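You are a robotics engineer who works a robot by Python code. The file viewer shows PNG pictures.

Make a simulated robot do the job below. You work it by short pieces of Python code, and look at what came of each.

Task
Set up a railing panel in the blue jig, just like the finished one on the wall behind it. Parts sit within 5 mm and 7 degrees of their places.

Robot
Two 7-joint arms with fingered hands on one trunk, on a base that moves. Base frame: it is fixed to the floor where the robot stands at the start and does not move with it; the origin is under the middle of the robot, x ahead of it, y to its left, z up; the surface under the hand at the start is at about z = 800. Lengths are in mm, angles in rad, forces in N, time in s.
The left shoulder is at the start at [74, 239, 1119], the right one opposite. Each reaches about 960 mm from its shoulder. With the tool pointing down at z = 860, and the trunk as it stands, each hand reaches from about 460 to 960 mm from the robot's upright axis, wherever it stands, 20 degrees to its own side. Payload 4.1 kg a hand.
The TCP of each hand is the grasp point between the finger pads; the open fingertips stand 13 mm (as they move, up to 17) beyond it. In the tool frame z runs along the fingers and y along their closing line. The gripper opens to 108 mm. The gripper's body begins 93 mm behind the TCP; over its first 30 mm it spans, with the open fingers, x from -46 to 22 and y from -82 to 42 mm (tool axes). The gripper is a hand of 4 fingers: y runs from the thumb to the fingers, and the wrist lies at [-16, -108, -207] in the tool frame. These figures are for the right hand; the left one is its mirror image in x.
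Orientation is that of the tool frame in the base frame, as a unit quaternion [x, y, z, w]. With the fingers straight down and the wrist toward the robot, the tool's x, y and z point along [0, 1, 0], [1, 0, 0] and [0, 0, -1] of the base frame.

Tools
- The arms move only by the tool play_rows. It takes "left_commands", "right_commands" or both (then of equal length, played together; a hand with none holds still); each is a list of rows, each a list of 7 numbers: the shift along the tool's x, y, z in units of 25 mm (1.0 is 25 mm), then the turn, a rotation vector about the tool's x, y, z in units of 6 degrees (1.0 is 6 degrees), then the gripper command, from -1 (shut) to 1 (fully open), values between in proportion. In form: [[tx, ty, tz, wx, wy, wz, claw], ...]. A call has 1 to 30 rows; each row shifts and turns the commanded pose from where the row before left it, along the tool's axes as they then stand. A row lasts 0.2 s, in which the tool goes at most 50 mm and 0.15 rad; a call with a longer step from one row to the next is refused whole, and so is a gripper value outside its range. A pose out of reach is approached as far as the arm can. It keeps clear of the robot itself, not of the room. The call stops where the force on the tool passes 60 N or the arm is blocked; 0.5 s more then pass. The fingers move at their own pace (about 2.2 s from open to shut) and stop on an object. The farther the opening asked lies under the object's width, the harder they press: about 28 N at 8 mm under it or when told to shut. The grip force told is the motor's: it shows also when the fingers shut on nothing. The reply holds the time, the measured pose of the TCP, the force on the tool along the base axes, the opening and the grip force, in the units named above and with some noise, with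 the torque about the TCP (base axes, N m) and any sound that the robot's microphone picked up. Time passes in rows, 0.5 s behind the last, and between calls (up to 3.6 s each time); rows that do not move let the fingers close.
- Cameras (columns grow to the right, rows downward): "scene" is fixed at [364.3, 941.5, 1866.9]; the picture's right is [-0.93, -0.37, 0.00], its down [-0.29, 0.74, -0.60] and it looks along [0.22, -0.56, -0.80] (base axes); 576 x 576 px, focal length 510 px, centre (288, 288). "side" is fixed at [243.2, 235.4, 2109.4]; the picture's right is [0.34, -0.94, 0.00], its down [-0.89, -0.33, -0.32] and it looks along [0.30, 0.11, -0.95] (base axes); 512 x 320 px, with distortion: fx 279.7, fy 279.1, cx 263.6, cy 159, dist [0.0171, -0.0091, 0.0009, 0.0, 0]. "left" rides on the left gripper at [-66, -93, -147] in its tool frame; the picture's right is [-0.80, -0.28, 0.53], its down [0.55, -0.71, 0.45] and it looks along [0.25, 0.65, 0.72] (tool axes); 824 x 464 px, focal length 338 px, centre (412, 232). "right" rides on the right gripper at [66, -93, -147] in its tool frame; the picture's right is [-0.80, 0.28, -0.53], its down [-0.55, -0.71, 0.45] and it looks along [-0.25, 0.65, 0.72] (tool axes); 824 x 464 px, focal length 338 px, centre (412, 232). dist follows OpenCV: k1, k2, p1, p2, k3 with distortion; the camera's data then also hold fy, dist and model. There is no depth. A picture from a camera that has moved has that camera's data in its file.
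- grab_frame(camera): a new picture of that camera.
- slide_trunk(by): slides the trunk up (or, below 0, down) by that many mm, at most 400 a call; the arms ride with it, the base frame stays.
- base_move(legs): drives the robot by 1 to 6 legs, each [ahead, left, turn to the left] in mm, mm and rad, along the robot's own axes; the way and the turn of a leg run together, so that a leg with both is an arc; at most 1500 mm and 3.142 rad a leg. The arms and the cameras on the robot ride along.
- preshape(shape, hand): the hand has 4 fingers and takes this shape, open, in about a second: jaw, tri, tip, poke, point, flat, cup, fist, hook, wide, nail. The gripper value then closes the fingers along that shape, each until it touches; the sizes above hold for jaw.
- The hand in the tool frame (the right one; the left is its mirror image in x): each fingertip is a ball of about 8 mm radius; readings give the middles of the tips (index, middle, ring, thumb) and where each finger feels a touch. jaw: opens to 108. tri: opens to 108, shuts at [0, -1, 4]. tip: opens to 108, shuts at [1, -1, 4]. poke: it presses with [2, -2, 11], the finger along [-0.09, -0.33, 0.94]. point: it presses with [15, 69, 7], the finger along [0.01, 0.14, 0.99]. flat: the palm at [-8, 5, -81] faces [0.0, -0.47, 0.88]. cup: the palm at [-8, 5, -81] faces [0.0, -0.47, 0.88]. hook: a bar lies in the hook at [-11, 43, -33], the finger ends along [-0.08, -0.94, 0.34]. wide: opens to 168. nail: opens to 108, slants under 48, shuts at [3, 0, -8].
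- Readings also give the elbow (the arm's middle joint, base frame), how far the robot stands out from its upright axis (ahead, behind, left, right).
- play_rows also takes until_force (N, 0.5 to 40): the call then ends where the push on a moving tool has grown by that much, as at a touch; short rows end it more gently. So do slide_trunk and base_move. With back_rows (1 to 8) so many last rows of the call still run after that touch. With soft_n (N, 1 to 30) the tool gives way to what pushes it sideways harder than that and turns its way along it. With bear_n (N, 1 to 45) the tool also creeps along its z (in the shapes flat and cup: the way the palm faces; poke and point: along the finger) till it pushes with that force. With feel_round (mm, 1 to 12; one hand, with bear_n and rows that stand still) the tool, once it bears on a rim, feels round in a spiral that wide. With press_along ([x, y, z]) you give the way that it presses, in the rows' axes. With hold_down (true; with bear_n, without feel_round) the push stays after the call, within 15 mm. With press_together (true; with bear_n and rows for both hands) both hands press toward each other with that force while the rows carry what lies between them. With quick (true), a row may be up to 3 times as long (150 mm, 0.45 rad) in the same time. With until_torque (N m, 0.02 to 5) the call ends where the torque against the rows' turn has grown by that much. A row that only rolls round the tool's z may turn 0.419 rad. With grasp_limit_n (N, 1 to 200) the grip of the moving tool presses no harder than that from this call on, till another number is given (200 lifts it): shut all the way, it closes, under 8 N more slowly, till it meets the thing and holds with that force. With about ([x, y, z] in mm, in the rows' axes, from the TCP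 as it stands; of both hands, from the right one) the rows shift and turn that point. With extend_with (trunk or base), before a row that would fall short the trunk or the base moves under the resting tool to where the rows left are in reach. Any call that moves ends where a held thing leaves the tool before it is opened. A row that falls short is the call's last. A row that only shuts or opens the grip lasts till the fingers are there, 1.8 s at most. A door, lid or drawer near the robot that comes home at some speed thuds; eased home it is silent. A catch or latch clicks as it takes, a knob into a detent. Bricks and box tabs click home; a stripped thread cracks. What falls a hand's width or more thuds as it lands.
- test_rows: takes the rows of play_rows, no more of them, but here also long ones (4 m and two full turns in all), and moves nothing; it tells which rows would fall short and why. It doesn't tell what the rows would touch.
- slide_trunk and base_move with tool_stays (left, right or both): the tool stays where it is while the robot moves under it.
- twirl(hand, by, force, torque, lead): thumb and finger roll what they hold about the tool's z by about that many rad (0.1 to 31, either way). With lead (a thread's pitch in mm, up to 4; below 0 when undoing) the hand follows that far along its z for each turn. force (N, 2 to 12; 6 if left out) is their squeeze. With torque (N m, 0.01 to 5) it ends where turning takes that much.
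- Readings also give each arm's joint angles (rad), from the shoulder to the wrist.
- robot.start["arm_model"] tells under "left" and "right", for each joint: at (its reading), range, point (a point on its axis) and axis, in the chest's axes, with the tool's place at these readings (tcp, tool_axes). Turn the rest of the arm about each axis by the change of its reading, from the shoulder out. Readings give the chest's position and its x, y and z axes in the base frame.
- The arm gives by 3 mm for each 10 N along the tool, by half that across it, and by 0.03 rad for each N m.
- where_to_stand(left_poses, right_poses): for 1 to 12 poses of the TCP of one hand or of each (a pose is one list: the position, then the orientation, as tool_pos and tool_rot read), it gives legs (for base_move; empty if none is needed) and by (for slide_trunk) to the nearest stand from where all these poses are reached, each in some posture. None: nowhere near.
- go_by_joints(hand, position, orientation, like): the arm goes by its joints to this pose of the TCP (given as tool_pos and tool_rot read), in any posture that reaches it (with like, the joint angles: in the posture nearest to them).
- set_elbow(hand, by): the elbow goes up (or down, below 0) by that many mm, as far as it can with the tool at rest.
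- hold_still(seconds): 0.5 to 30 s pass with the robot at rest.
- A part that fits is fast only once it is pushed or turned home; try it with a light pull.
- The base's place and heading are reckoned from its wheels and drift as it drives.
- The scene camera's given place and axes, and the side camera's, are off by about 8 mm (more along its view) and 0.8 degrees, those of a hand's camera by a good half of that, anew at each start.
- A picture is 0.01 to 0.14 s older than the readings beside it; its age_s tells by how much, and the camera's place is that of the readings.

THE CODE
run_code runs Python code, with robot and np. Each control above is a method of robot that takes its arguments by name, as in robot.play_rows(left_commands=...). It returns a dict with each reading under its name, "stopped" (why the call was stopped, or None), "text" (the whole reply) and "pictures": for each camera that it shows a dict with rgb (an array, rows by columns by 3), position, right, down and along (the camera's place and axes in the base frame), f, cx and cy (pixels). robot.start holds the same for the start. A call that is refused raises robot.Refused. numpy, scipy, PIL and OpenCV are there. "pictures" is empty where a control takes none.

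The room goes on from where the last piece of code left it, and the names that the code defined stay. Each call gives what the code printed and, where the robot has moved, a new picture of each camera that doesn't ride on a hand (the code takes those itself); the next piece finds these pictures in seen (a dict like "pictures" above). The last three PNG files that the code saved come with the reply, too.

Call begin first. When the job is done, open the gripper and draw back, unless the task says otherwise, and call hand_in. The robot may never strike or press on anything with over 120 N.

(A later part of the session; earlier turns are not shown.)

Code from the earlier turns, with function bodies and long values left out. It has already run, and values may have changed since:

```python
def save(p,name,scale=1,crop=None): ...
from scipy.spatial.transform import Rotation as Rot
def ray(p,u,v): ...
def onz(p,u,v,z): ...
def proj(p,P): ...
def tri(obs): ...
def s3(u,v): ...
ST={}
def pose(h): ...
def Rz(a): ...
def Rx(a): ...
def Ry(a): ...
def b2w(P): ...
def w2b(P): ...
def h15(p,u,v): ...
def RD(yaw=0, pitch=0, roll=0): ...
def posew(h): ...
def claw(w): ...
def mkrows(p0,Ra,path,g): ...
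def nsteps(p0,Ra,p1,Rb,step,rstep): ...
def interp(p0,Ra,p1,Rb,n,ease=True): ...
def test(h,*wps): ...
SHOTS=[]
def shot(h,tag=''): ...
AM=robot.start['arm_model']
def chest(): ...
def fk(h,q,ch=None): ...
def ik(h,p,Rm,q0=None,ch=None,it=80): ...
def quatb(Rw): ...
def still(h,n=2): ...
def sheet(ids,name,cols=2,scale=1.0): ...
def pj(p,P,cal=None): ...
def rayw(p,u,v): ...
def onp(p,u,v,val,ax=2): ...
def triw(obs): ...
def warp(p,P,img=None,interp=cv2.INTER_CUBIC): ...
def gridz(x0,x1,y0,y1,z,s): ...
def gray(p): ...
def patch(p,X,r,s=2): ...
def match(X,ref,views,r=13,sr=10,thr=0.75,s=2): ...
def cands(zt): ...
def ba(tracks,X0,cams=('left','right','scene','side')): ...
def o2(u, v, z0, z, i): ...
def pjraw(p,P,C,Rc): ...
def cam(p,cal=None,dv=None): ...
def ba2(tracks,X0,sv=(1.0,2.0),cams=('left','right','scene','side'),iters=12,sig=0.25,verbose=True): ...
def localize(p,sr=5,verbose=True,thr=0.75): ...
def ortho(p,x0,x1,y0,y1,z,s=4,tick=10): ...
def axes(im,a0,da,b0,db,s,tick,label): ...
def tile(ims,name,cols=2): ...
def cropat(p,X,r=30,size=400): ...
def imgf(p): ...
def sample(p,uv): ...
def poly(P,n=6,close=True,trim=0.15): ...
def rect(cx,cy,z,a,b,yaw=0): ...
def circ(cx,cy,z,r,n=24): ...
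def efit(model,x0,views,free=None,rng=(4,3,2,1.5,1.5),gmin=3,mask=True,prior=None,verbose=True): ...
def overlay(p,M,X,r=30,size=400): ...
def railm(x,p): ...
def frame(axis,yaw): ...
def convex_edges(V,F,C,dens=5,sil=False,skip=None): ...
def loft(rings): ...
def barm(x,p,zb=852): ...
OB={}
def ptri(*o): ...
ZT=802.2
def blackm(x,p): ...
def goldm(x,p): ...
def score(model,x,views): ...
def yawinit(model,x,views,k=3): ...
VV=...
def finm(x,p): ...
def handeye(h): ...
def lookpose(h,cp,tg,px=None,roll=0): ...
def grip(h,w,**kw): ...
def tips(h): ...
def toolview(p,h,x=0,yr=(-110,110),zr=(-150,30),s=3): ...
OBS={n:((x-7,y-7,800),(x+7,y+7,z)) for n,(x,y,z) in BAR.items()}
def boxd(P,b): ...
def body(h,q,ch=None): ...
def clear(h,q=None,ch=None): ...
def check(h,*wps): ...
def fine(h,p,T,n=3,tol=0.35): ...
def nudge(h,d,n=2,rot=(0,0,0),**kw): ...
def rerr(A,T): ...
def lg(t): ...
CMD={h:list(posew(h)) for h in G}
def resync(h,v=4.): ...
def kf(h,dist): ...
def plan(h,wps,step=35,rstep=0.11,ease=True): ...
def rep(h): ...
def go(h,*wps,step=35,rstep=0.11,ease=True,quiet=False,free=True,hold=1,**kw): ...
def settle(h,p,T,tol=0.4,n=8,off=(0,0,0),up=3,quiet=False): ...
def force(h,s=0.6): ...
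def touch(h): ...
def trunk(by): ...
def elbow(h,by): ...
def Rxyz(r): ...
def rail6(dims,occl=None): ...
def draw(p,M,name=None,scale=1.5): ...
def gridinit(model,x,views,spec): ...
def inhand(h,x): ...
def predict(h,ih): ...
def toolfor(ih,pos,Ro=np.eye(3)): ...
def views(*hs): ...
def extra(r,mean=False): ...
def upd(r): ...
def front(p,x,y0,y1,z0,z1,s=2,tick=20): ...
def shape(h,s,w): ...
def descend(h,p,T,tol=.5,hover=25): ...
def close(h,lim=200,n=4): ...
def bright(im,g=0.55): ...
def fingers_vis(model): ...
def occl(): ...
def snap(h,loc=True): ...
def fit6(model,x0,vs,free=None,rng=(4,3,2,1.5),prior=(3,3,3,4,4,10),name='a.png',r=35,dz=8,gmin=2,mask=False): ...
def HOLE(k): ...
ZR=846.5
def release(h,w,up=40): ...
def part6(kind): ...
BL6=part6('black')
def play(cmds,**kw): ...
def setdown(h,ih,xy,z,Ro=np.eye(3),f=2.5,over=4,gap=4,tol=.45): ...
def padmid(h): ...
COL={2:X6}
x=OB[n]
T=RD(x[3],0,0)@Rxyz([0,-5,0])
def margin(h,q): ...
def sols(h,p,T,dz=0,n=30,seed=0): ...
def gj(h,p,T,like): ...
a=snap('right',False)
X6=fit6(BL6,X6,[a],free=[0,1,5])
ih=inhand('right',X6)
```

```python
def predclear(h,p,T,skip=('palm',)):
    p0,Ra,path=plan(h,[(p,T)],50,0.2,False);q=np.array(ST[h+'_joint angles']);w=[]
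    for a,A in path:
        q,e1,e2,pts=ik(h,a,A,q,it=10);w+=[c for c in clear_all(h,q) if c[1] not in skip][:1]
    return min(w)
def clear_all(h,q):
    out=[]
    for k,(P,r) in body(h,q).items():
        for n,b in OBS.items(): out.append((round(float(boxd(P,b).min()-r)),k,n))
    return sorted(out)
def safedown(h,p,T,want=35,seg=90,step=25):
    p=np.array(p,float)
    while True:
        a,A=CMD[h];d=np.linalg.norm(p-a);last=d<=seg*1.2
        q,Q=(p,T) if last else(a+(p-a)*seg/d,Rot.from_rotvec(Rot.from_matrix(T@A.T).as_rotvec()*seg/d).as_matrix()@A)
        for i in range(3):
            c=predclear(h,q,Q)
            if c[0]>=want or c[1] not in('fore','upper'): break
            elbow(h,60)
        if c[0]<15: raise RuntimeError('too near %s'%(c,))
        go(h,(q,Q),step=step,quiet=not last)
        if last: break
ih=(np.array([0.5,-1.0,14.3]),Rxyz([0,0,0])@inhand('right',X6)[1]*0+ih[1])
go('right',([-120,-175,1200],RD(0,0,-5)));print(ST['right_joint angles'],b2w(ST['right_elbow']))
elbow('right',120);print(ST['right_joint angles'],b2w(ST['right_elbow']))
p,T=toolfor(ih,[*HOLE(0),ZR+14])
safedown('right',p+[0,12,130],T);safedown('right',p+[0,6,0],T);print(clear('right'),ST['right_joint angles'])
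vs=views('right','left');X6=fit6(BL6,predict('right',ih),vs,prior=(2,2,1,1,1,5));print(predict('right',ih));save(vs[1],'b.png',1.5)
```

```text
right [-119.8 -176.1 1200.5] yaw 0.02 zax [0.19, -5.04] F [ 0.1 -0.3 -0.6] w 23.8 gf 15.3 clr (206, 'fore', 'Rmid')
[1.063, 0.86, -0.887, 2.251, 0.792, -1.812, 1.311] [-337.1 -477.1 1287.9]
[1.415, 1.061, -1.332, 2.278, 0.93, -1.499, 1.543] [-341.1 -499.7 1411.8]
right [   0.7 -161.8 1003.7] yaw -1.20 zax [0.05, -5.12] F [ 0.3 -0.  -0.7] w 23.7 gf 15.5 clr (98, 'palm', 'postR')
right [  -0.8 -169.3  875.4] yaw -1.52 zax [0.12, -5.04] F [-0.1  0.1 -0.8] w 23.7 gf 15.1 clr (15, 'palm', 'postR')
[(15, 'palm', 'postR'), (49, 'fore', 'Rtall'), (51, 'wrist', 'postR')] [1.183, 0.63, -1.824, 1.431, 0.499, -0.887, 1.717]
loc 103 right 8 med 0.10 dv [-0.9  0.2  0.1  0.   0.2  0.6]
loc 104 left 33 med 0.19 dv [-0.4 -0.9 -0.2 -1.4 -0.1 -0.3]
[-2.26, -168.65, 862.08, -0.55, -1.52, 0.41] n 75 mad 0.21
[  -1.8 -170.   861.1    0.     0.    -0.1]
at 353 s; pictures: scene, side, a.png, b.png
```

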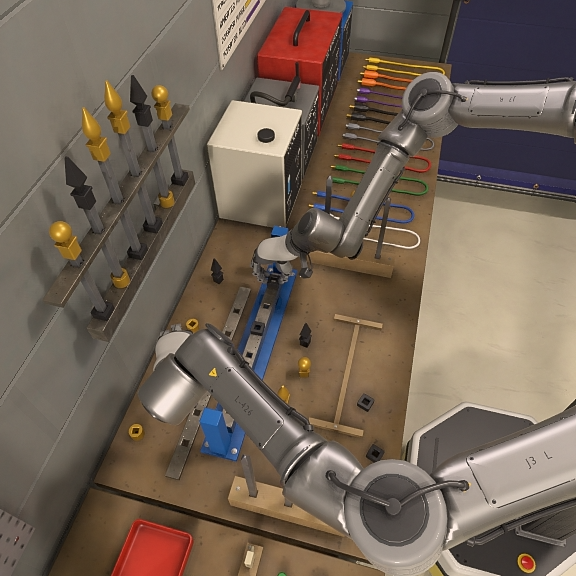

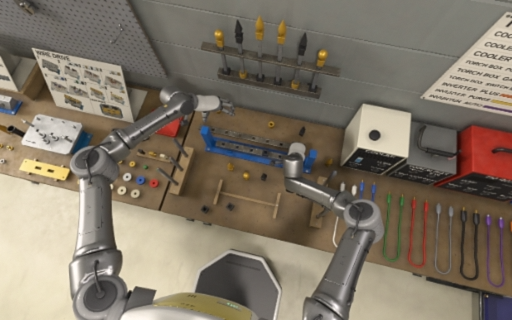

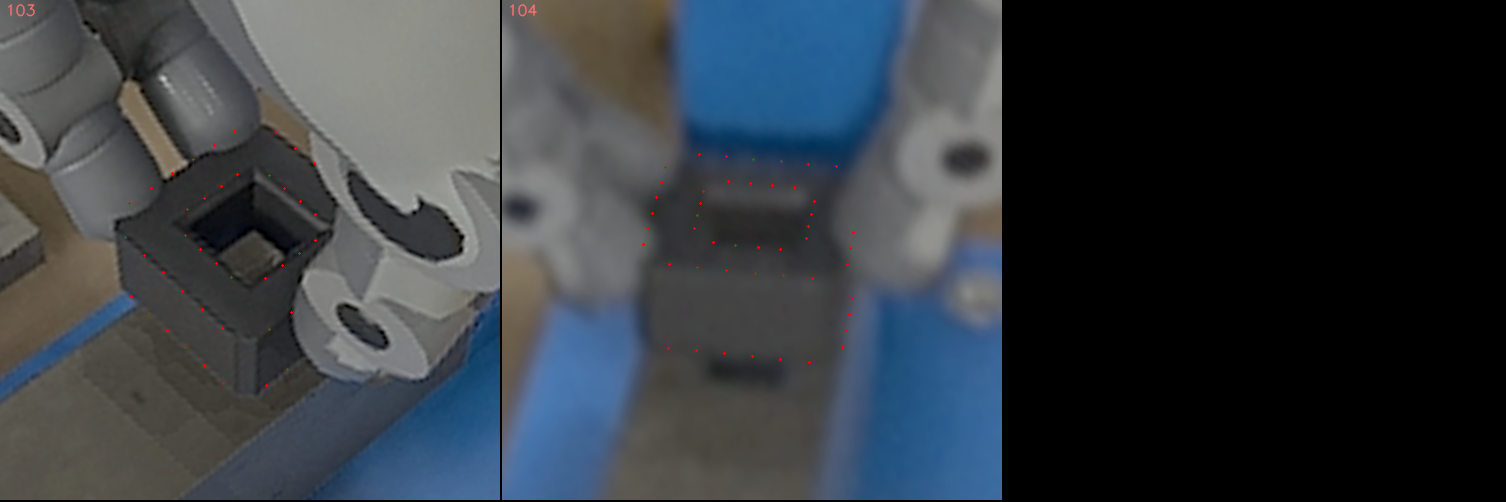

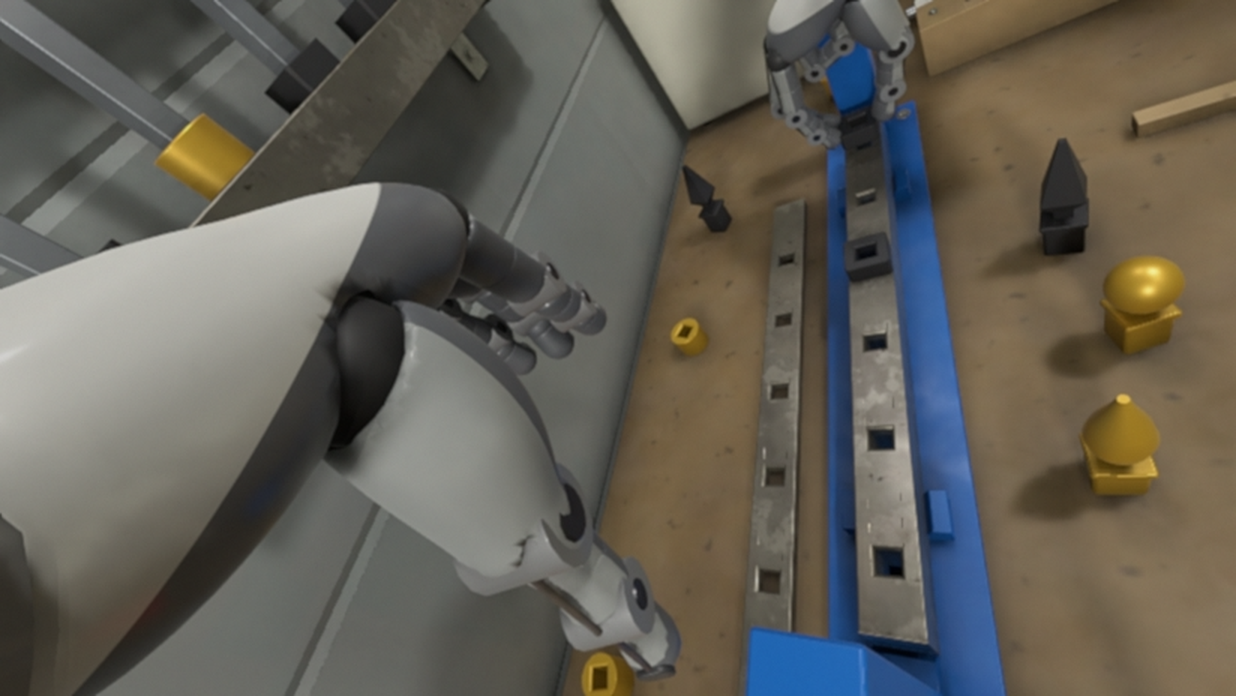

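```python
def blend(h,ih,X6,k=0.7,kr=0.7):
    pr=predict(h,ih);y=pr.copy();y[:3]+=k*(X6[:3]-pr[:3]);y[5]+=kr*(X6[5]-pr[5]);return inhand(h,y)
ih=blend('right',ih,X6)
setdown('right',ih,HOLE(0),ZR);release('right',44,30)
go('right',(CMD['right'][0]+[0,15,120],None),step=20,quiet=True)
go('right',([30,-190,1040],RD(10,-22)));vs=views('right','left')
COL[0]=fit6(BL6,[*HOLE(0),ZR,0,0,0],vs,free=[0,1,5]);print(COL[0][:2]-HOLE(0))
COL[2]=fit6(BL6,[*HOLE(2),ZR,0,0,0],vs,free=[0,1,5],name=None);print(COL[2][:2]-HOLE(2))
c2v=vs
T=RD(OB['c2'][3]);p=[*OB['c2'][:2],818];sols('right',p,T,0,12)
```

```text
>> stopped in row 6 (right hand): the force on the tool changed by as much as was asked; the commanded pose now lies on the row's line, as far along as the tool got
  tries 0 part [  -0.2 -174.5  848.3    0.1    0.1    0.1] F [-0.4 -0.1  0.2]
right [  31.1 -189.  1039.7] yaw 9.74 zax [-21.07, -3.73] F [0.1 0.4 0. ] w 44.7 gf 0.1 clr (54, 'palm', 'model')
loc 105 right 32 med 0.19 dv [ 0.5  0.8  0.2  1.6 -1.4  0.5]
loc 106 left 33 med 0.17 dv [-0.3 -0.4  0.2 -1.4 -0.3 -0.5]
[-0.05, -175.06, 846.5, 0.0, 0.0, 0.03] n 83 mad 0.42
[-0.2 -0.4]
[-0.23, -33.93, 846.5, 0.0, 0.0, 1.17] n 86 mad 0.33
[-0.2  1. ]
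at 366 s; pictures: scene, side, a.png
```

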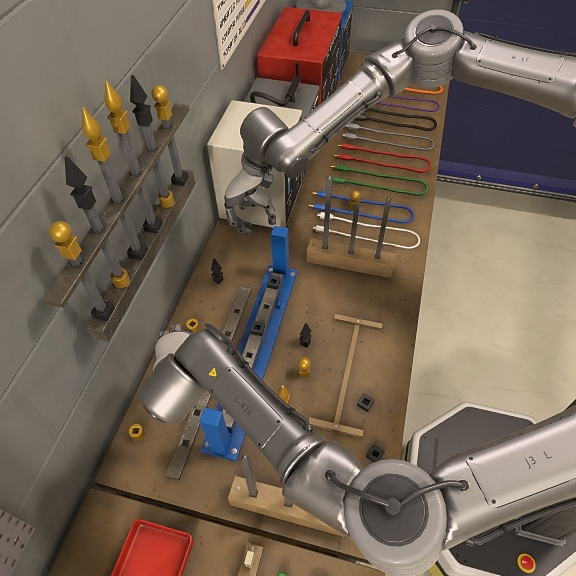

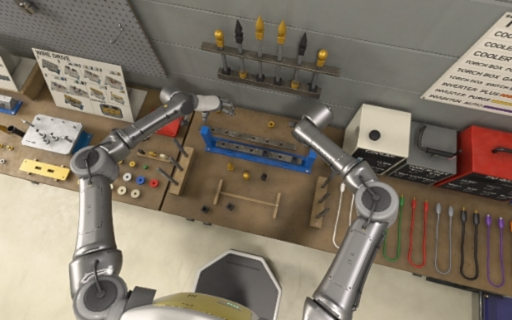

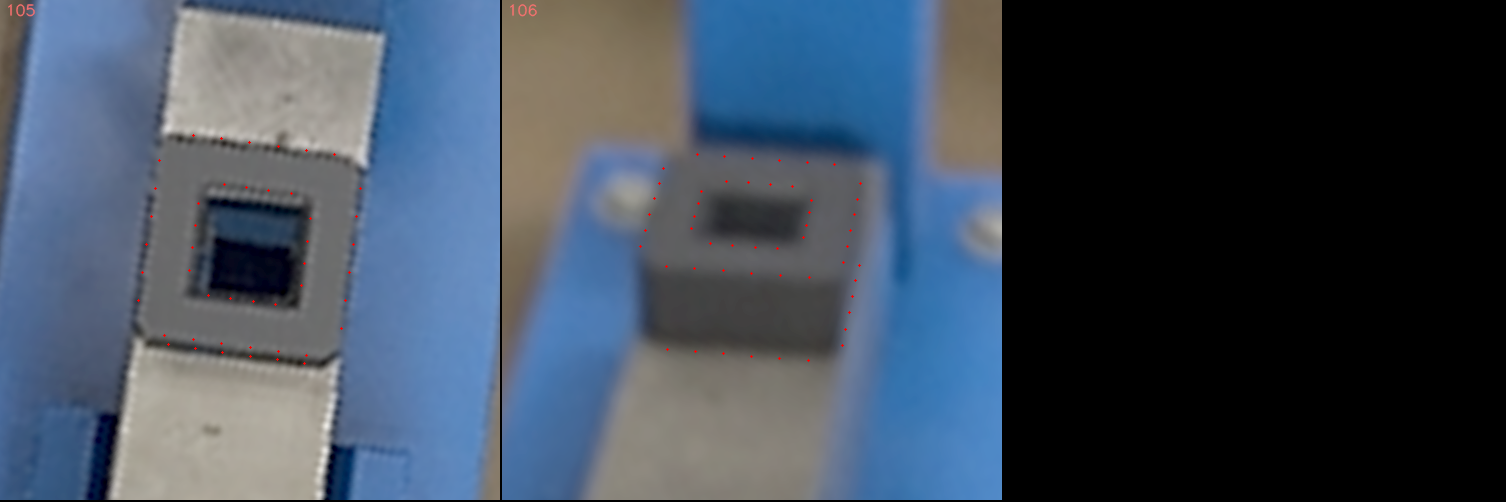

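```python
def best(h,p,T,dz,bx=0):
    c,C=chest();ch=(c+[bx,0,dz],C);out=[]
    for q0 in([1.2,.5,-1.5,.9,.5,-1,1.5],[1.5,.4,-2,.9,.5,-1,1.8],[1.0,.4,-.8,.9,.8,-1.2,.8],[1.3,.5,-1.3,.9,1.5,-1,0]):
        q,e1,e2,pts=ik(h,p,T,q0,ch,it=25)
        if e1<1:
            o=[]
            for k,(P,r) in body(h,q,ch).items():
                for n,b in OBS.items(): o.append((round(float(boxd(P,b).min()-r)),k,n))
            out.append((min(o),np.round(q,2).tolist()))
    return max(out) if out else None
print(chest()[0])
for nm,h,yaws in(('c2','right',(-21,69)),('c2','left',(-21,)),('c1','left',(16,-74)),('sp1','right',(-18.5,71.5))):
    for yaw in yaws:
        for pr in([(0,0),(8,0)] if abs(yaw)<45 else[(0,-20*np.sign(yaw)),(0,-35*np.sign(yaw))]):
            for dz in(-60,-140,-220):
                print(nm,h,yaw,pr,dz,best(h,[*OB[nm][:2],819],RD(yaw,*pr),dz))
```

```text
[-722.5  -22.8 1362. ]
c2 right -21 (0, 0) -60 None
c2 right -21 (0, 0) -140 None
c2 right -21 (0, 0) -220 None
c2 right -21 (8, 0) -60 None
c2 right -21 (8, 0) -140 None
c2 right -21 (8, 0) -220 None
c2 right 69 (0, np.int64(-20)) -60 None
c2 right 69 (0, np.int64(-20)) -140 None
c2 right 69 (0, np.int64(-20)) -220 None
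c2 right 69 (0, np.int64(-35)) -60 None
c2 right 69 (0, np.int64(-35)) -140 ((62, 'palm', 'wall'), [1.27, 0.09, -1.41, 0.46, 1.39, -0.37, -0.73])
c2 right 69 (0, np.int64(-35)) -220 ((62, 'palm', 'wall'), [1.63, 0.23, -2.4, 0.86, 1.27, 0.02, 0.39])
c2 left -21 (0, 0) -60 None
c2 left -21 (0, 0) -140 None
c2 left -21 (0, 0) -220 None
c2 left -21 (8, 0) -60 None
c2 left -21 (8, 0) -140 None
c2 left -21 (8, 0) -220 ((22, 'palm', 'wall'), [1.49, 0.24, -1.87, 0.71, 1.44, -0.42, 0.73])
c1 left 16 (0, 0) -60 None
c1 left 16 (0, 0) -140 None
c1 left 16 (0, 0) -220 ((-3, 'palm', 'wall'), [1.32, 0.43, -1.38, 0.49, 1.14, -0.82, 0.81])
c1 left 16 (8, 0) -60 None
c1 left 16 (8, 0) -140 ((-10, 'fore', 'postL'), [1.25, 0.42, -1.79, 0.53, 1.06, -0.53, 1.23])
c1 left 16 (8, 0) -220 ((-22, 'fore', 'Ltall'), [1.11, 0.46, -0.88, 0.74, 0.5, -0.91, 0.92])
c1 left -74 (0, np.int64(20)) -60 None
c1 left -74 (0, np.int64(20)) -140 None
c1 left -74 (0, np.int64(20)) -220 None
c1 left -74 (0, np.int64(35)) -60 None
c1 left -74 (0, np.int64(35)) -140 None
c1 left -74 (0, np.int64(35)) -220 ((-52, 'fore', 'Ltall'), [1.25, 0.5, -1.89, 0.17, -0.02, 0.77, 0.95])
sp1 right -18.5 (0, 0) -60 None
sp1 right -18.5 (0, 0) -140 ((24, 'wrist', 'postR'), [1.31, 0.27, -1.7, 0.55, 1.12, -0.78, 1.24])
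sp1 right -18.5 (0, 0) -220 ((-15, 'upper', 'Rmid'), [1.42, 0.44, -1.68, 0.85, 1.1, -0.91, 1.33])
sp1 right -18.5 (8, 0) -60 None
sp1 right -18.5 (8, 0) -140 ((5, 'upper', 'Rmid'), [1.07, 0.24, -0.99, 0.65, 0.31, -0.92, 1.21])
sp1 right -18.5 (8, 0) -220 ((-24, 'upper', 'Rmid'), [1.11, 0.34, -0.94, 0.89, 0.35, -1.12, 1.17])
sp1 right 71.5 (0, np.float64(-20.0)) -60 None
sp1 right 71.5 (0, np.float64(-20.0)) -140 None
sp1 right 71.5 (0, np.float64(-20.0)) -220 ((-43, 'fore', 'Rtall'), [1.46, 0.42, -2.52, 0.44, 0.46, 0.73, 1.25])
sp1 right 71.5 (0, np.float64(-35.0)) -60 None
sp1 right 71.5 (0, np.float64(-35.0)) -140 ((-35, 'fore', 'Rtall'), [1.15, 0.52, -1.34, 0.91, 1.37, -0.38, -0.81])
sp1 right 71.5 (0, np.float64(-35.0)) -220 ((-48, 'fore', 'Rtall'), [1.51, 0.61, -2.2, 1.0, 0.59, 0.14, 0.66])
at 366 s; pictures: none, as the robot has not moved
```

```python
print('base corner',triw([(3,105,255),(4,1016-824,306)]),triw([(3,40,196),(4,960-824,244)]))
print('base L',triw([(11,700,322),(12,1458-824,318)]),triw([(12,1512-824,266),(13,676,814-464)]))
print('axis',b2w([-47.4,297.1,0]))
tile([ortho(SHOTS[i],-760,-300,-500,450,z,0.9,50) for z in(200,300) for i in(4,12)],'a.png')
sc=shot('scene');save(sc,'b.png',4,(370,300,576,576))
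```

```text
base corner (array([-439.7, -159.2,  309.8]), [14.5, 14.5]) (array([-451.1,   74. ,  251.5]), [4.2, 4.2])
base L (array([-485.3,   55.8,   48.7]), [8.8, 8.8]) (array([-464. , -121.2,  307. ]), [8.6, 8.6])
axis [-731.5  -21.7    0. ]
at 366 s; pictures: a.png, b.png
```

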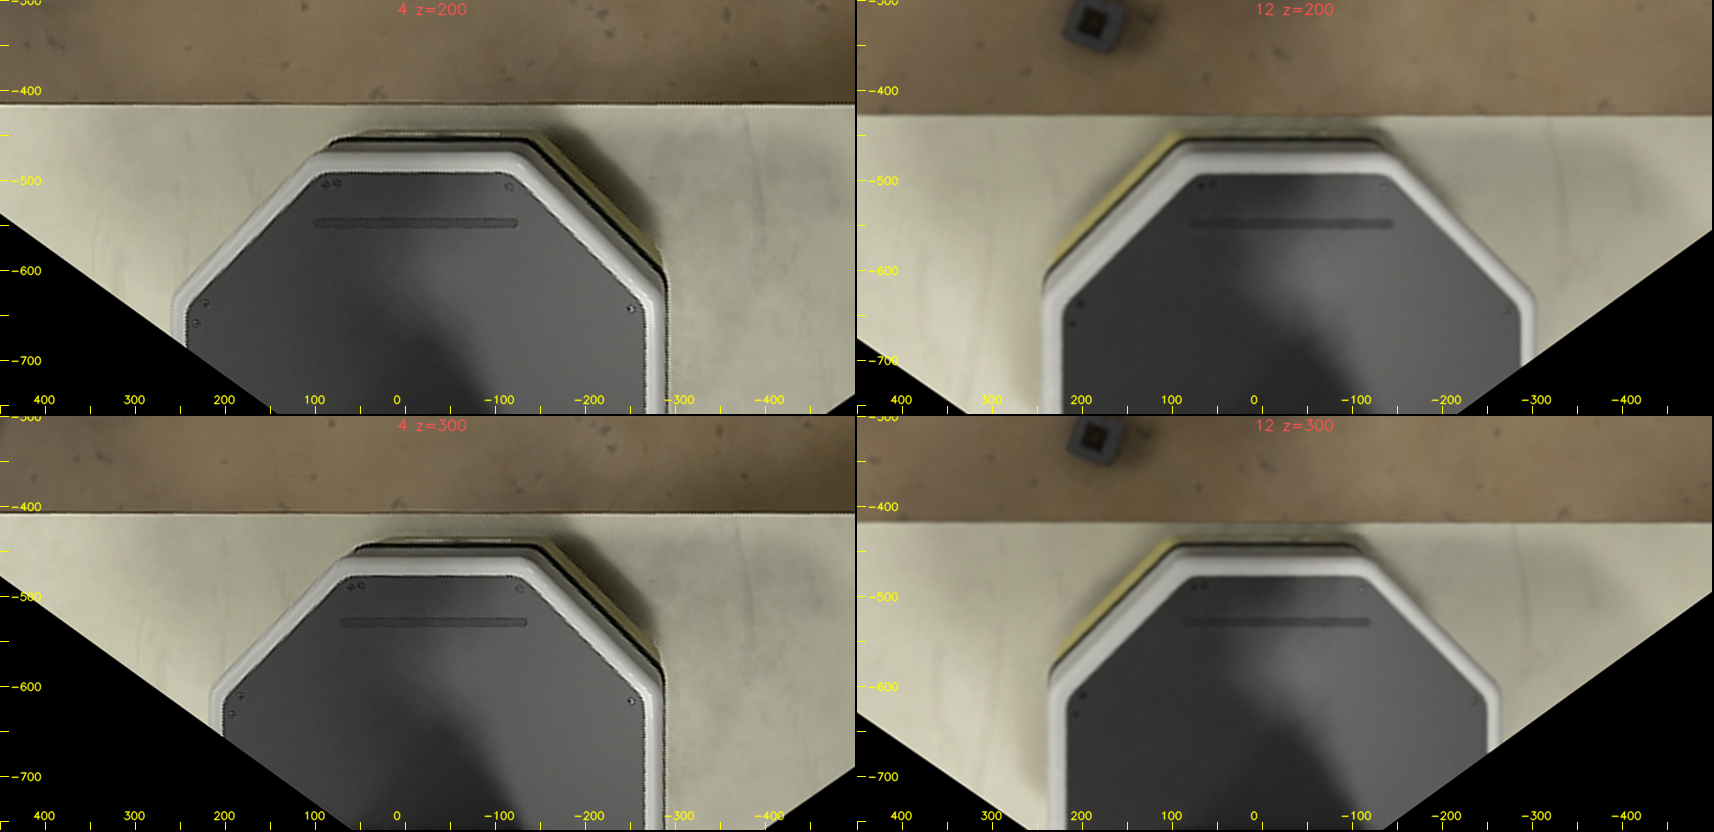

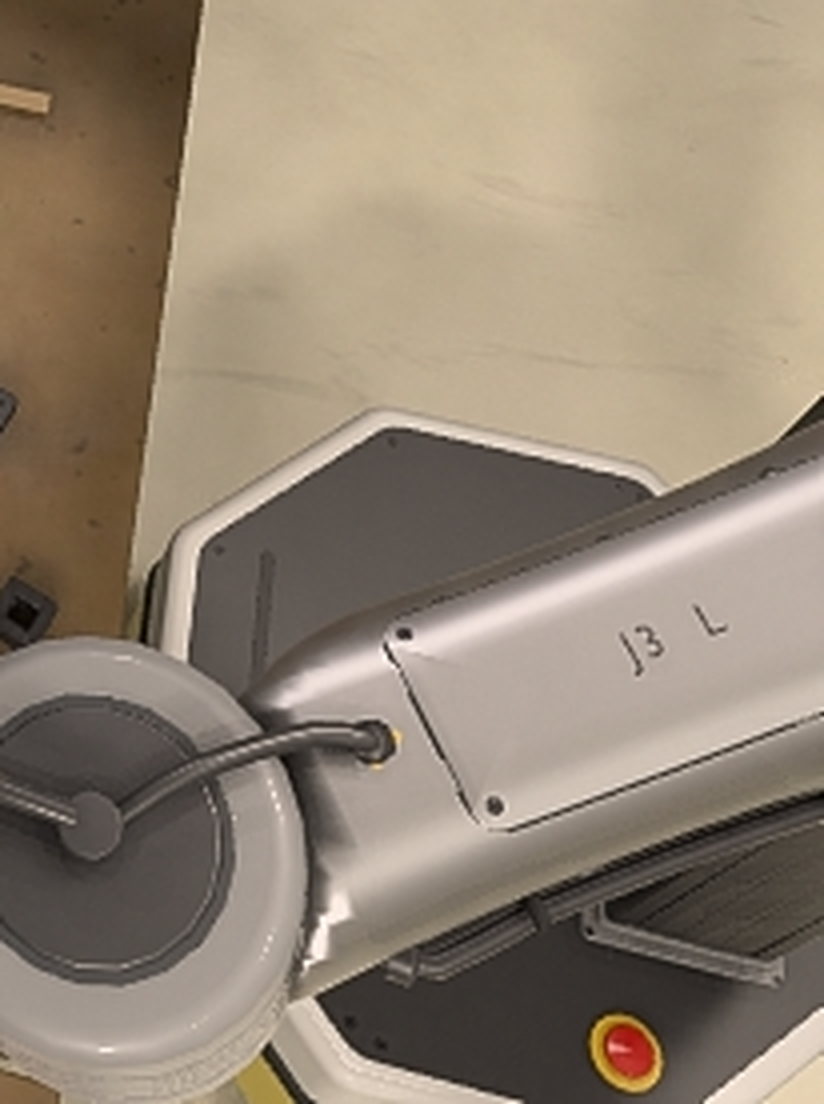

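```python
p=SHOTS[101]
for z in(150,250,350): print('shelf edge',z,onp(p,0,290/1.5,z),onp(p,500/1.5,680/1.5,z))
print('wall foot',onp(SHOTS[87],0,0,ZT) if 0 else onp(SHOTS[88],530/1.5,10/1.5,ZT),onp(SHOTS[88],675/1.5,262/1.5,ZT))
for n in('k1','k2'):
    x=OB[n];OB[n+'6']=fit6(BL6,[x[0],x[1],ZT,0,0,x[3]],[SHOTS[i] for i in VV[n]],free=[0,1,5],name=None)
go('right',([-60,-190,1150],RD(20,-10)))
go('left',([-80,130,1150],RD(-30,0)));shape('left','tri',44)
x=OB['k16'];T=RD(x[5]);check('left',([x[0],x[1],1050],T),([x[0],x[1],816],T))
x=OB['k26'];T=RD(x[5],0,5);check('left',([x[0],x[1]-30,1050],T),([x[0],x[1],816],T))
```

```text
shelf edge 150 [-321.8 -127.2  150. ] [-254.2 -914.   150. ]
shelf edge 250 [-336.2 -181.   250. ] [-276.9 -870.8  250. ]
shelf edge 350 [-350.6 -234.9  350. ] [-299.6 -827.6  350. ]
wall foot [236.6 151.3 802.2] [ 235.2 -109.9  802.2]
[-278.11, 66.71, 802.2, 0.0, 0.0, -19.43] n 328 mad 0.38
[-316.43, 176.09, 802.2, 0.0, 0.0, -20.06] n 294 mad 0.35
right [ -59.9 -190.5 1150.4] yaw 19.85 zax [-9.42, -3.6] F [ 0.4  0.1 -0.2] w 44.7 gf 0.1 clr (147, 'palm', 'Rtall')
left [ -80.1  129.  1151.4] yaw -29.96 zax [0.1, 0.05] F [ 0.2 -0.5  0.2] w 107.9 gf 0.1 clr (200, 'palm', 'model')
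check left [(103, 'fore', 'Ltall'), (154, 'upper', 'Ltall'), (177, 'palm', 'Ltall')] ikerr 25.2 q [0.57, 0.74, -1.57, 1.97, -0.11, -1.08, 1.49] elb [-451.8  432.2 1118.5]
   every row is in reach
check left [(78, 'palm', 'Ltall'), (107, 'wrist', 'Ltall'), (191, 'palm', 'Lmid')] ikerr 97.3 q [0.42, 0.98, -1.53, 2.07, -0.25, -1.0, 1.44] elb [-517.9  505.6 1153.3]
   left hand would fall short: row 1 (row 1: the arm would meet the robot's body; short by 32.0 mm and 0.017 rad; another posture of the arm reaches the last pose; with extend_with the robot looks for a place from which the rows are in reach)
at 373 s; pictures: scene, side
```

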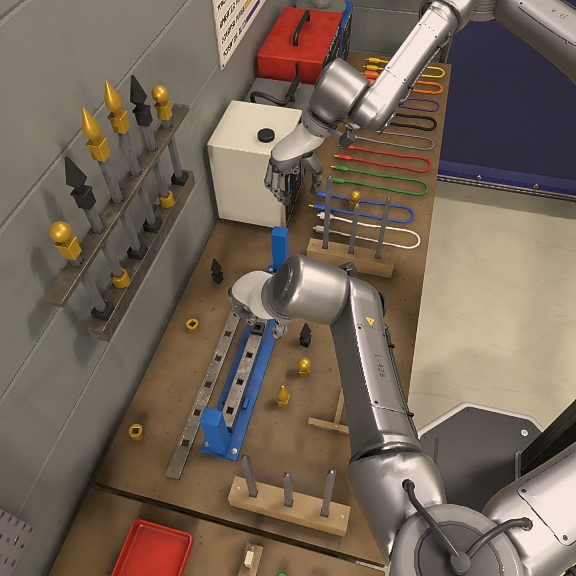

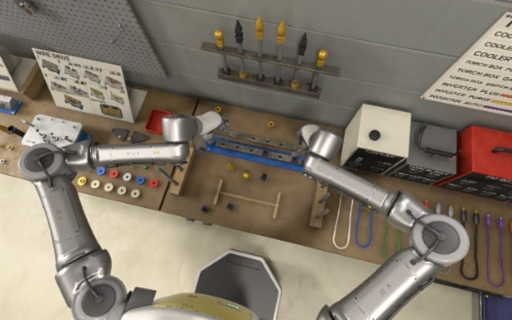

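```python
x=OB['k16'];T=RD(x[5])
if check('left',([-190,70,980],T),([x[0],x[1],900],T),([x[0],x[1],816],T))>30:
    go('left',([-190,70,980],T));safedown('left',[x[0],x[1],880],T);descend('left',[x[0],x[1],816.5],T)
    a=snap('left');X6=fit6(BL6,x,[a],free=[0,1,5]);save(a,'b.png',1.5)
```

```text
check left [(75, 'fore', 'Ltall'), (147, 'upper', 'Ltall'), (154, 'wrist', 'Ltall'), (186, 'palm', 'Lmid')] ikerr 0.0 q [0.53, 0.73, -1.51, 1.97, -0.11, -1.08, 1.44] elb [-463.5  431.8 1109.4]
   every row is in reach
left [-188.7   70.3  980.7] yaw -19.72 zax [-0.12, 0.19] F [-0.8 -0.4 -0.1] w 42.3 gf 0.1 clr (78, 'fore', 'Ltall')
left [-278.6   65.9  880.5] yaw -18.98 zax [-0.22, 0.13] F [ 0.2 -0.5 -0.3] w 42.6 gf 0.1 clr (110, 'fore', 'Ltall')
settle n 6 e [-0.58, -0.04, 0.6] left [-278.7   66.7  817.1] yaw -19.47 zax [-0.16, 0.04] F [-0.6  0.1 -0.4] w 42.6 gf 0.0 clr (119, 'fore', 'Ltall')
loc 108 left 10 med 0.61 dv [ 1.9  0.1  0.9 -0.4 -1.4 -0.7]
[-279.28, 66.78, 802.2, 0.0, 0.0, -19.92] n 41 mad 0.26
at 388 s; pictures: scene, side, a.png, b.png
```

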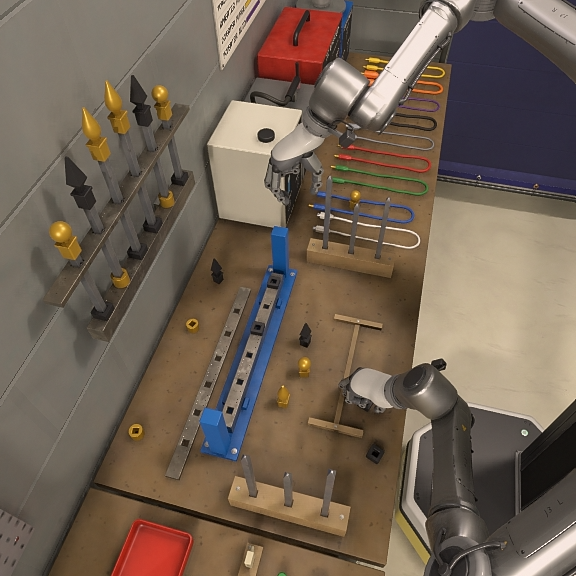

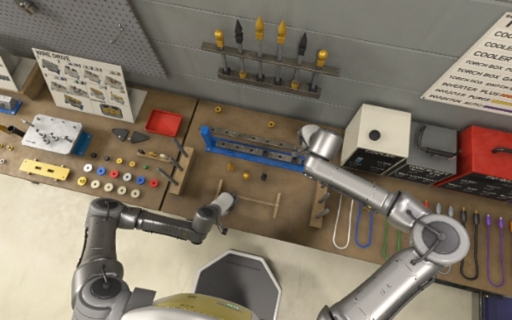

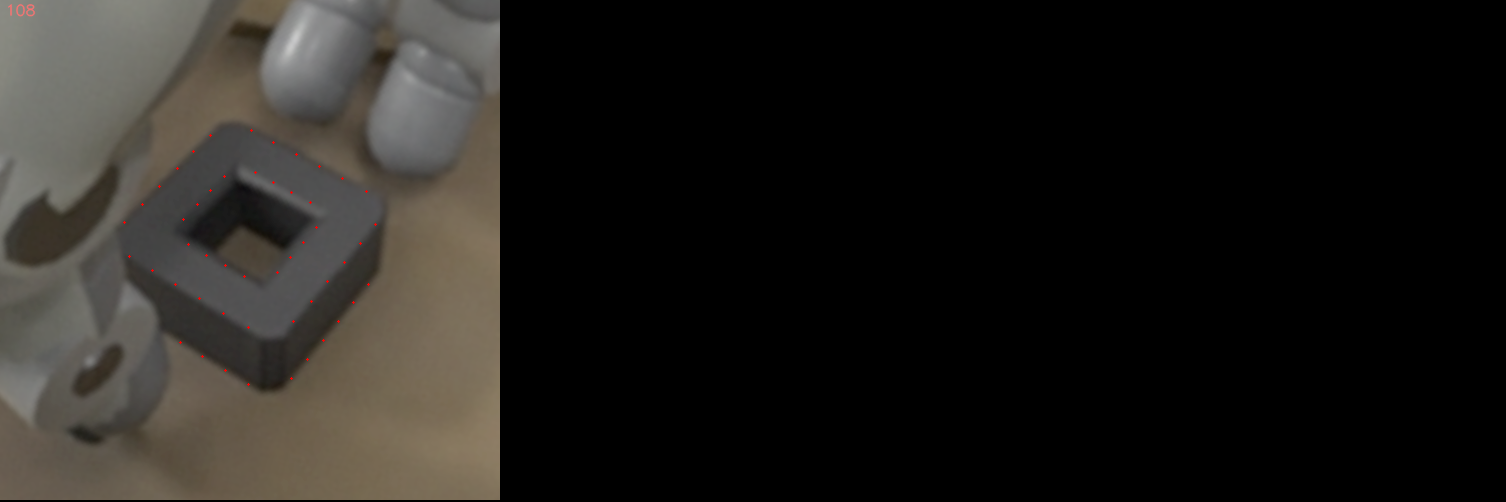

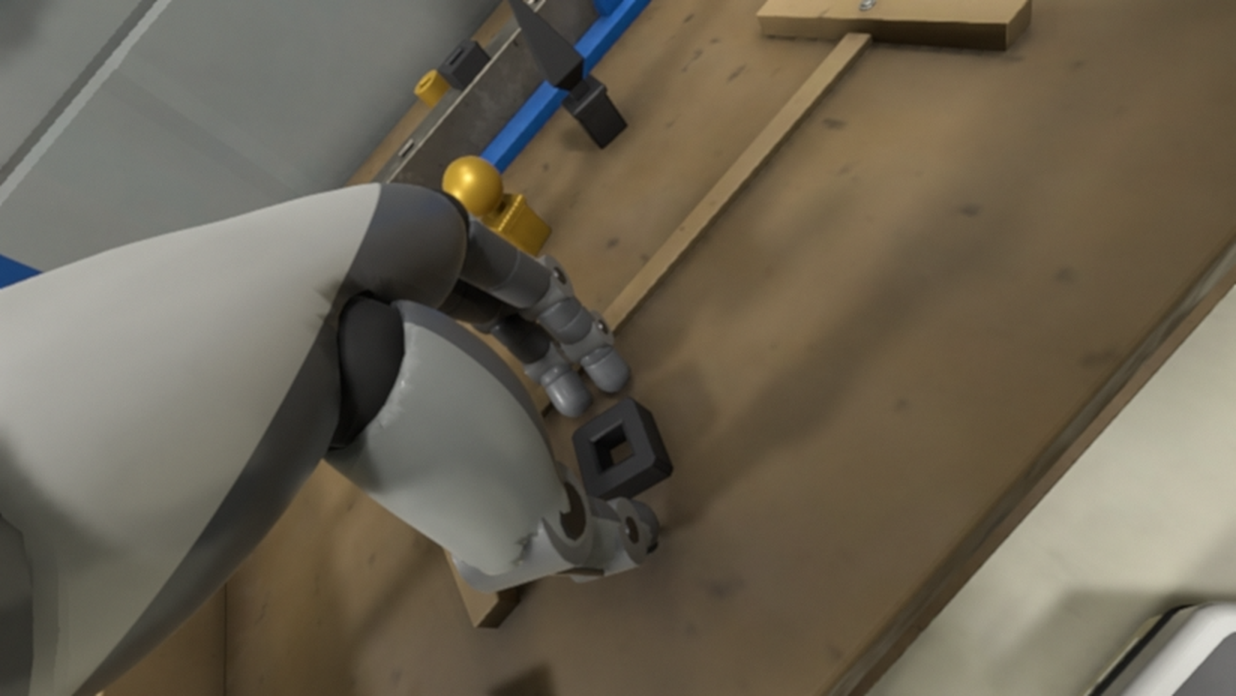

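```python
close('left',15);ih=inhand('left',X6);ih=(np.array([ih[0][0],(ih[0][1]+padmid('left'))/2,ih[0][2]]),ih[1]);print(ih[0],padmid('left'))
go('left',(CMD['left'][0]+[0,0,40],None),step=10,quiet=True)
safedown('left',[-200,50,940],RD(-10));safedown('left',[0,35,940],RD(0))
safedown('left',*toolfor(ih,[*HOLE(3),ZR+12]))
lp=lookpose('right',[-60,-220,1150],[0,35,860],(244,170))
if check('right',lp)>40: go('right',lp)
vs=views('left','right');X6=fit6(BL6,predict('left',ih),vs,prior=(2,2,1,1,1,5));print(predict('left',ih))
```

```text
left [-278.8   66.7  816.9] yaw -19.47 zax [-0.16, 0.04] F [-0.3  0.2 -0.6] w 25.7 gf 14.4 clr (119, 'fore', 'Ltall')
  tips [[-9.9, 19.8, 4.0], [9.5, 21.2, 3.8], [26.6, -4.0, -71.2], [1.2, -19.0, 2.5]] touch [[-10.4, 15.0, 3.9], [9.0, 15.1, 4.4], None, [1.5, -14.3, 2.8]]
[-0.1  0.1 14.7] 0.5625
left [-200.5   50.   941.3] yaw -10.21 zax [-0.07, 0.09] F [-0.6  0.1 -0.4] w 25.7 gf 15.0 clr (65, 'fore', 'Ltall')
left [  0.2  38.1 939.8] yaw -0.07 zax [0.25, 0.07] F [ 0.1 -0.3 -1.1] w 25.7 gf 15.0 clr (70, 'fore', 'Ltall')
left [  0.2  35.5 873.3] yaw 0.41 zax [0.01, 0.16] F [-0.6  0.2 -0.8] w 25.7 gf 15.3 clr (42, 'fore', 'Ltall')
look yaw,pitch [57.8  5.7] tcp [  49.4 -166.1 1008.3]
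check right [(69, 'palm', 'model'), (81, 'palm', 'postR'), (96, 'wrist', 'Rtall'), (107, 'palm', 'Rtall')] ikerr 0.0 q [1.26, 0.76, -1.43, 1.26, 1.84, -0.58, -0.46] elb [-295.3 -427.3 1319. ]
   every row is in reach
right [  49.4 -167.4 1008.3] yaw 57.73 zax [2.95, 4.9] F [-0.  -0.1 -0.2] w 44.7 gf 0.1 clr (71, 'palm', 'model')
loc 109 left 7 med 0.15 dv [ 0.7  0.9  0.7  0.2 -0.9  1.1]
loc 110 right 32 med 0.18 dv [ 0.7  1.5  0.4  0.5 -0.9  0.5]
[-0.23, 35.76, 859.54, 0.16, 0.89, 1.63] n 70 mad 0.21
[  0.4  35.8 858.2   0.2  -0.2  -0. ]
at 407 s; pictures: scene, side, a.png
```

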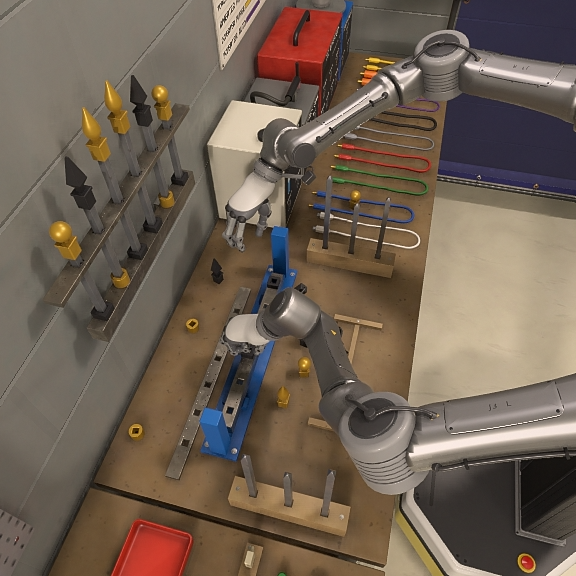

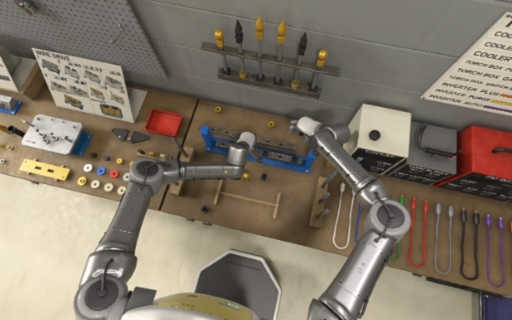

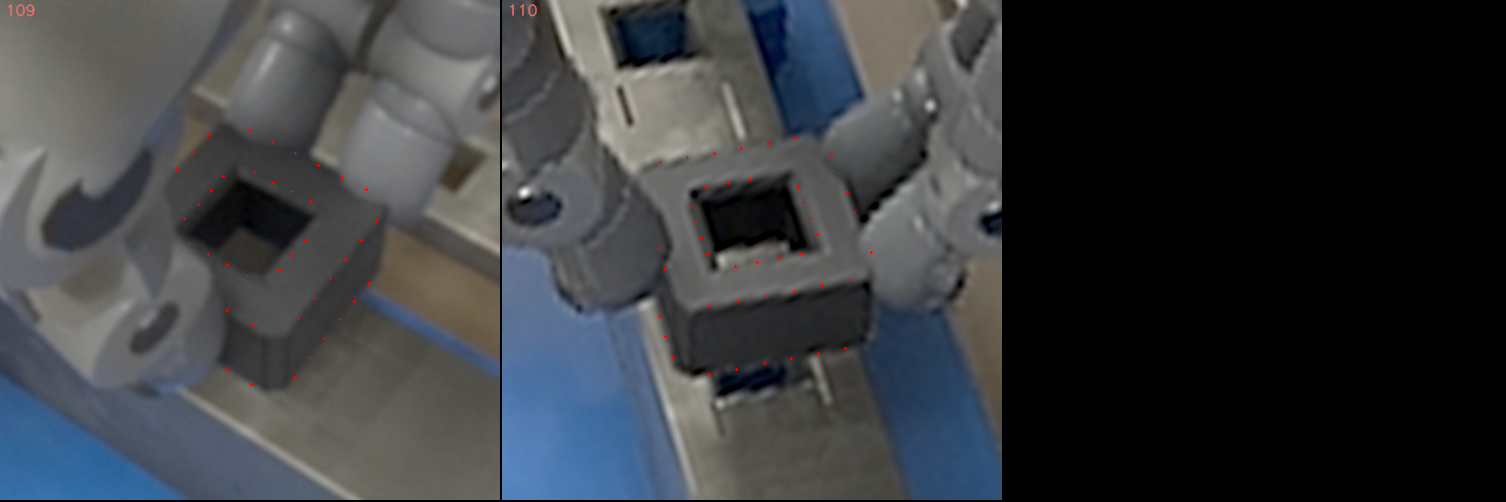

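```python
elbow('left',30)
ih=blend('left',ih,X6);setdown('left',ih,HOLE(3),ZR);release('left',44,40)
go('left',([0,50,960],RD(-10,0)),quiet=True)
vs=views('left','right');COL[3]=fit6(BL6,[*HOLE(3),ZR,0,0,0],vs,free=[0,1,5]);print(COL[3][:2]-HOLE(3))
x=OB['k26'];T=RD(x[5],0,5)
check('left',([-190,80,950],T),([x[0],x[1],880],T),([x[0],x[1],816],T))
```

```text
>> stopped in row 5 (left hand): the force on the tool changed by as much as was asked; the commanded pose now lies on the row's line, as far along as the tool got
  tries 9 part [  0.9  34.6 849.    0.   -0.2  -0.1] F [-0.2  0.1 -0.5]
loc 111 left 16 med 0.18 dv [ 0.9  1.   1.1 -1.4 -1.2 -0.2]
loc 112 right 34 med 0.24 dv [ 0.3  1.5  0.4  0.5 -1.7  0.1]
[-0.33, 36.13, 846.5, 0.0, 0.0, -0.88] n 89 mad 0.24
[-0.2  1.3]
check left [(72, 'fore', 'Ltall'), (115, 'palm', 'Ltall'), (120, 'wrist', 'Ltall'), (141, 'palm', 'postL')] ikerr 0.0 q [0.56, 1.0, -1.7, 2.07, -0.28, -1.02, 1.59] elb [-481.5  505.  1175.1]
   every row is in reach
at 429 s; pictures: scene, side, a.png
```

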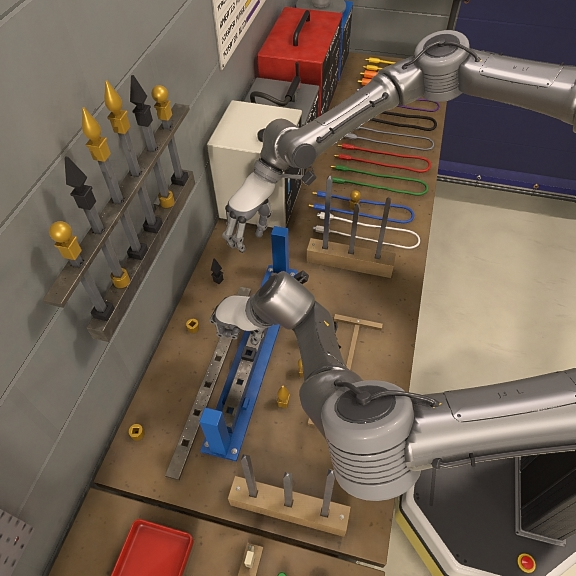

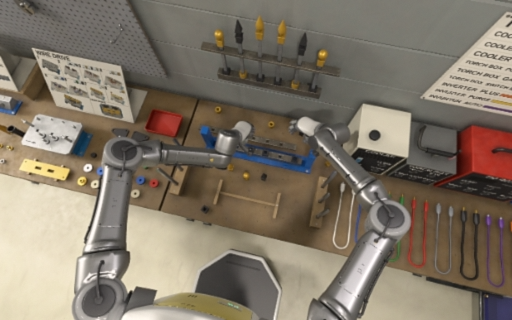

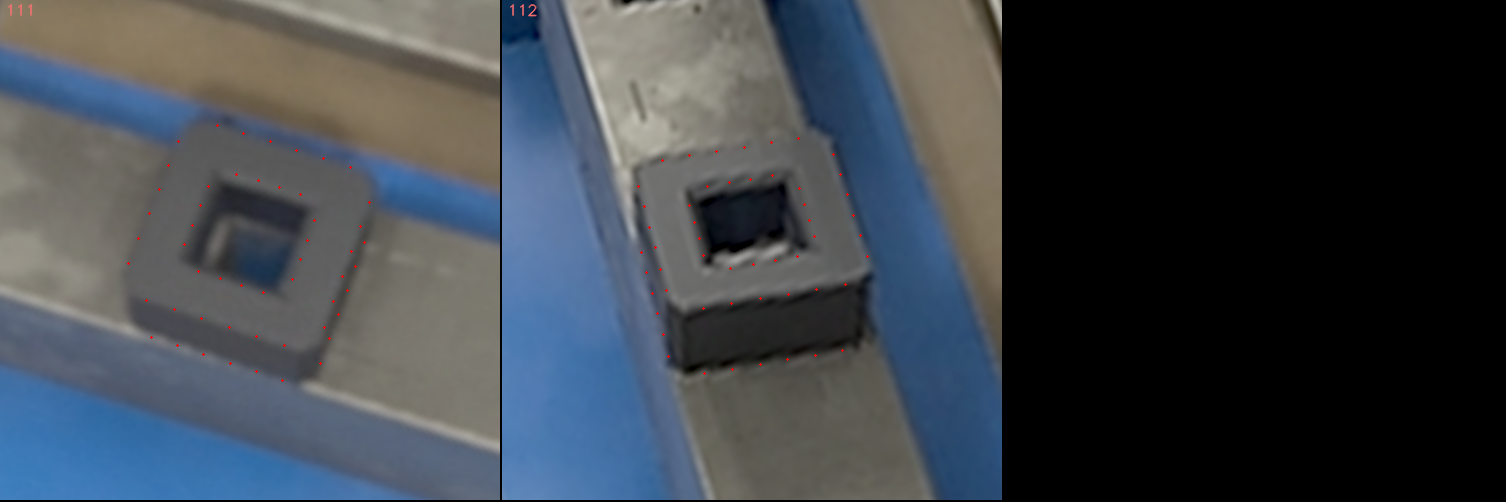

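```python
safedown('left',[-190,80,950],T);safedown('left',[x[0],x[1],880],T);descend('left',[x[0],x[1],816.3],T)
a=snap('left',False);a['dv']=np.array([.7,0,.9,0,0,0]);X6=fit6(BL6,x,[a],free=[0,1,5],name='b.png')
close('left',15);ih=inhand('left',X6);ih=(np.array([ih[0][0],(ih[0][1]+padmid('left'))/2,ih[0][2]]),ih[1]);print(ih[0],padmid('left'))
go('left',(CMD['left'][0]+[0,0,40],None),step=10,quiet=True)
safedown('left',[-200,80,950],RD(-10,0,5));safedown('left',[-20,100,1000],RD(0,0,5))
elbow('left',80);p,T=toolfor(ih,[*HOLE(5),ZR+14]);check('left',(p+[0,-12,130],T),(p,T))
```

```text
left [-188.6   80.4  950.5] yaw -20.06 zax [1.56, 4.46] F [-0.4  0.   0.5] w 44.0 gf 0.0 clr (83, 'fore', 'Ltall')
left [-317.3  177.   879.1] yaw -20.14 zax [1.82, 4.47] F [0.2 0.1 0. ] w 44.0 gf 0.0 clr (117, 'palm', 'Ltall')
settle n 2 e [-0.11, -0.36, 0.3] left [-316.5  175.7  816.6] yaw -20.22 zax [1.8, 4.73] F [1.2 0.6 0. ] w 44.0 gf 0.1 clr (117, 'palm', 'Ltall')
[-316.12, 176.78, 802.2, 0.0, 0.0, -20.57] n 46 mad 0.30
left [-316.5  175.7  816.5] yaw -20.22 zax [1.8, 4.73] F [-0.8  0.2  0.2] w 23.7 gf 14.8 clr (117, 'palm', 'Ltall')
  tips [[-9.8, 18.0, 3.7], [8.4, 17.6, 5.2], [28.5, -4.2, -71.4], [1.2, -21.5, 3.3]] touch [[-9.9, 11.6, 4.3], [9.6, 11.8, 3.8], None, [0.9, -17.3, 2.7]]
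[-0.1 -1.2 14.3] -2.325
left [-200.    80.2  951.8] yaw -9.89 zax [0.89, 4.94] F [-0.   0.5 -0.5] w 22.7 gf 14.7 clr (81, 'fore', 'Ltall')
left [-19.5 101.1 999.9] yaw 0.17 zax [0.2, 4.77] F [ 0.6 -0.3 -0.9] w 23.5 gf 15.5 clr (123, 'fore', 'Ltall')
check left [(13, 'palm', 'postL'), (26, 'fore', 'Ltall'), (118, 'palm', 'model')] ikerr 0.0 q [1.14, 0.71, -1.82, 1.42, 0.47, -0.79, 1.66] elb [-307.8  376.2 1266.1]
   every row is in reach
at 454 s; pictures: scene, side, b.png
```

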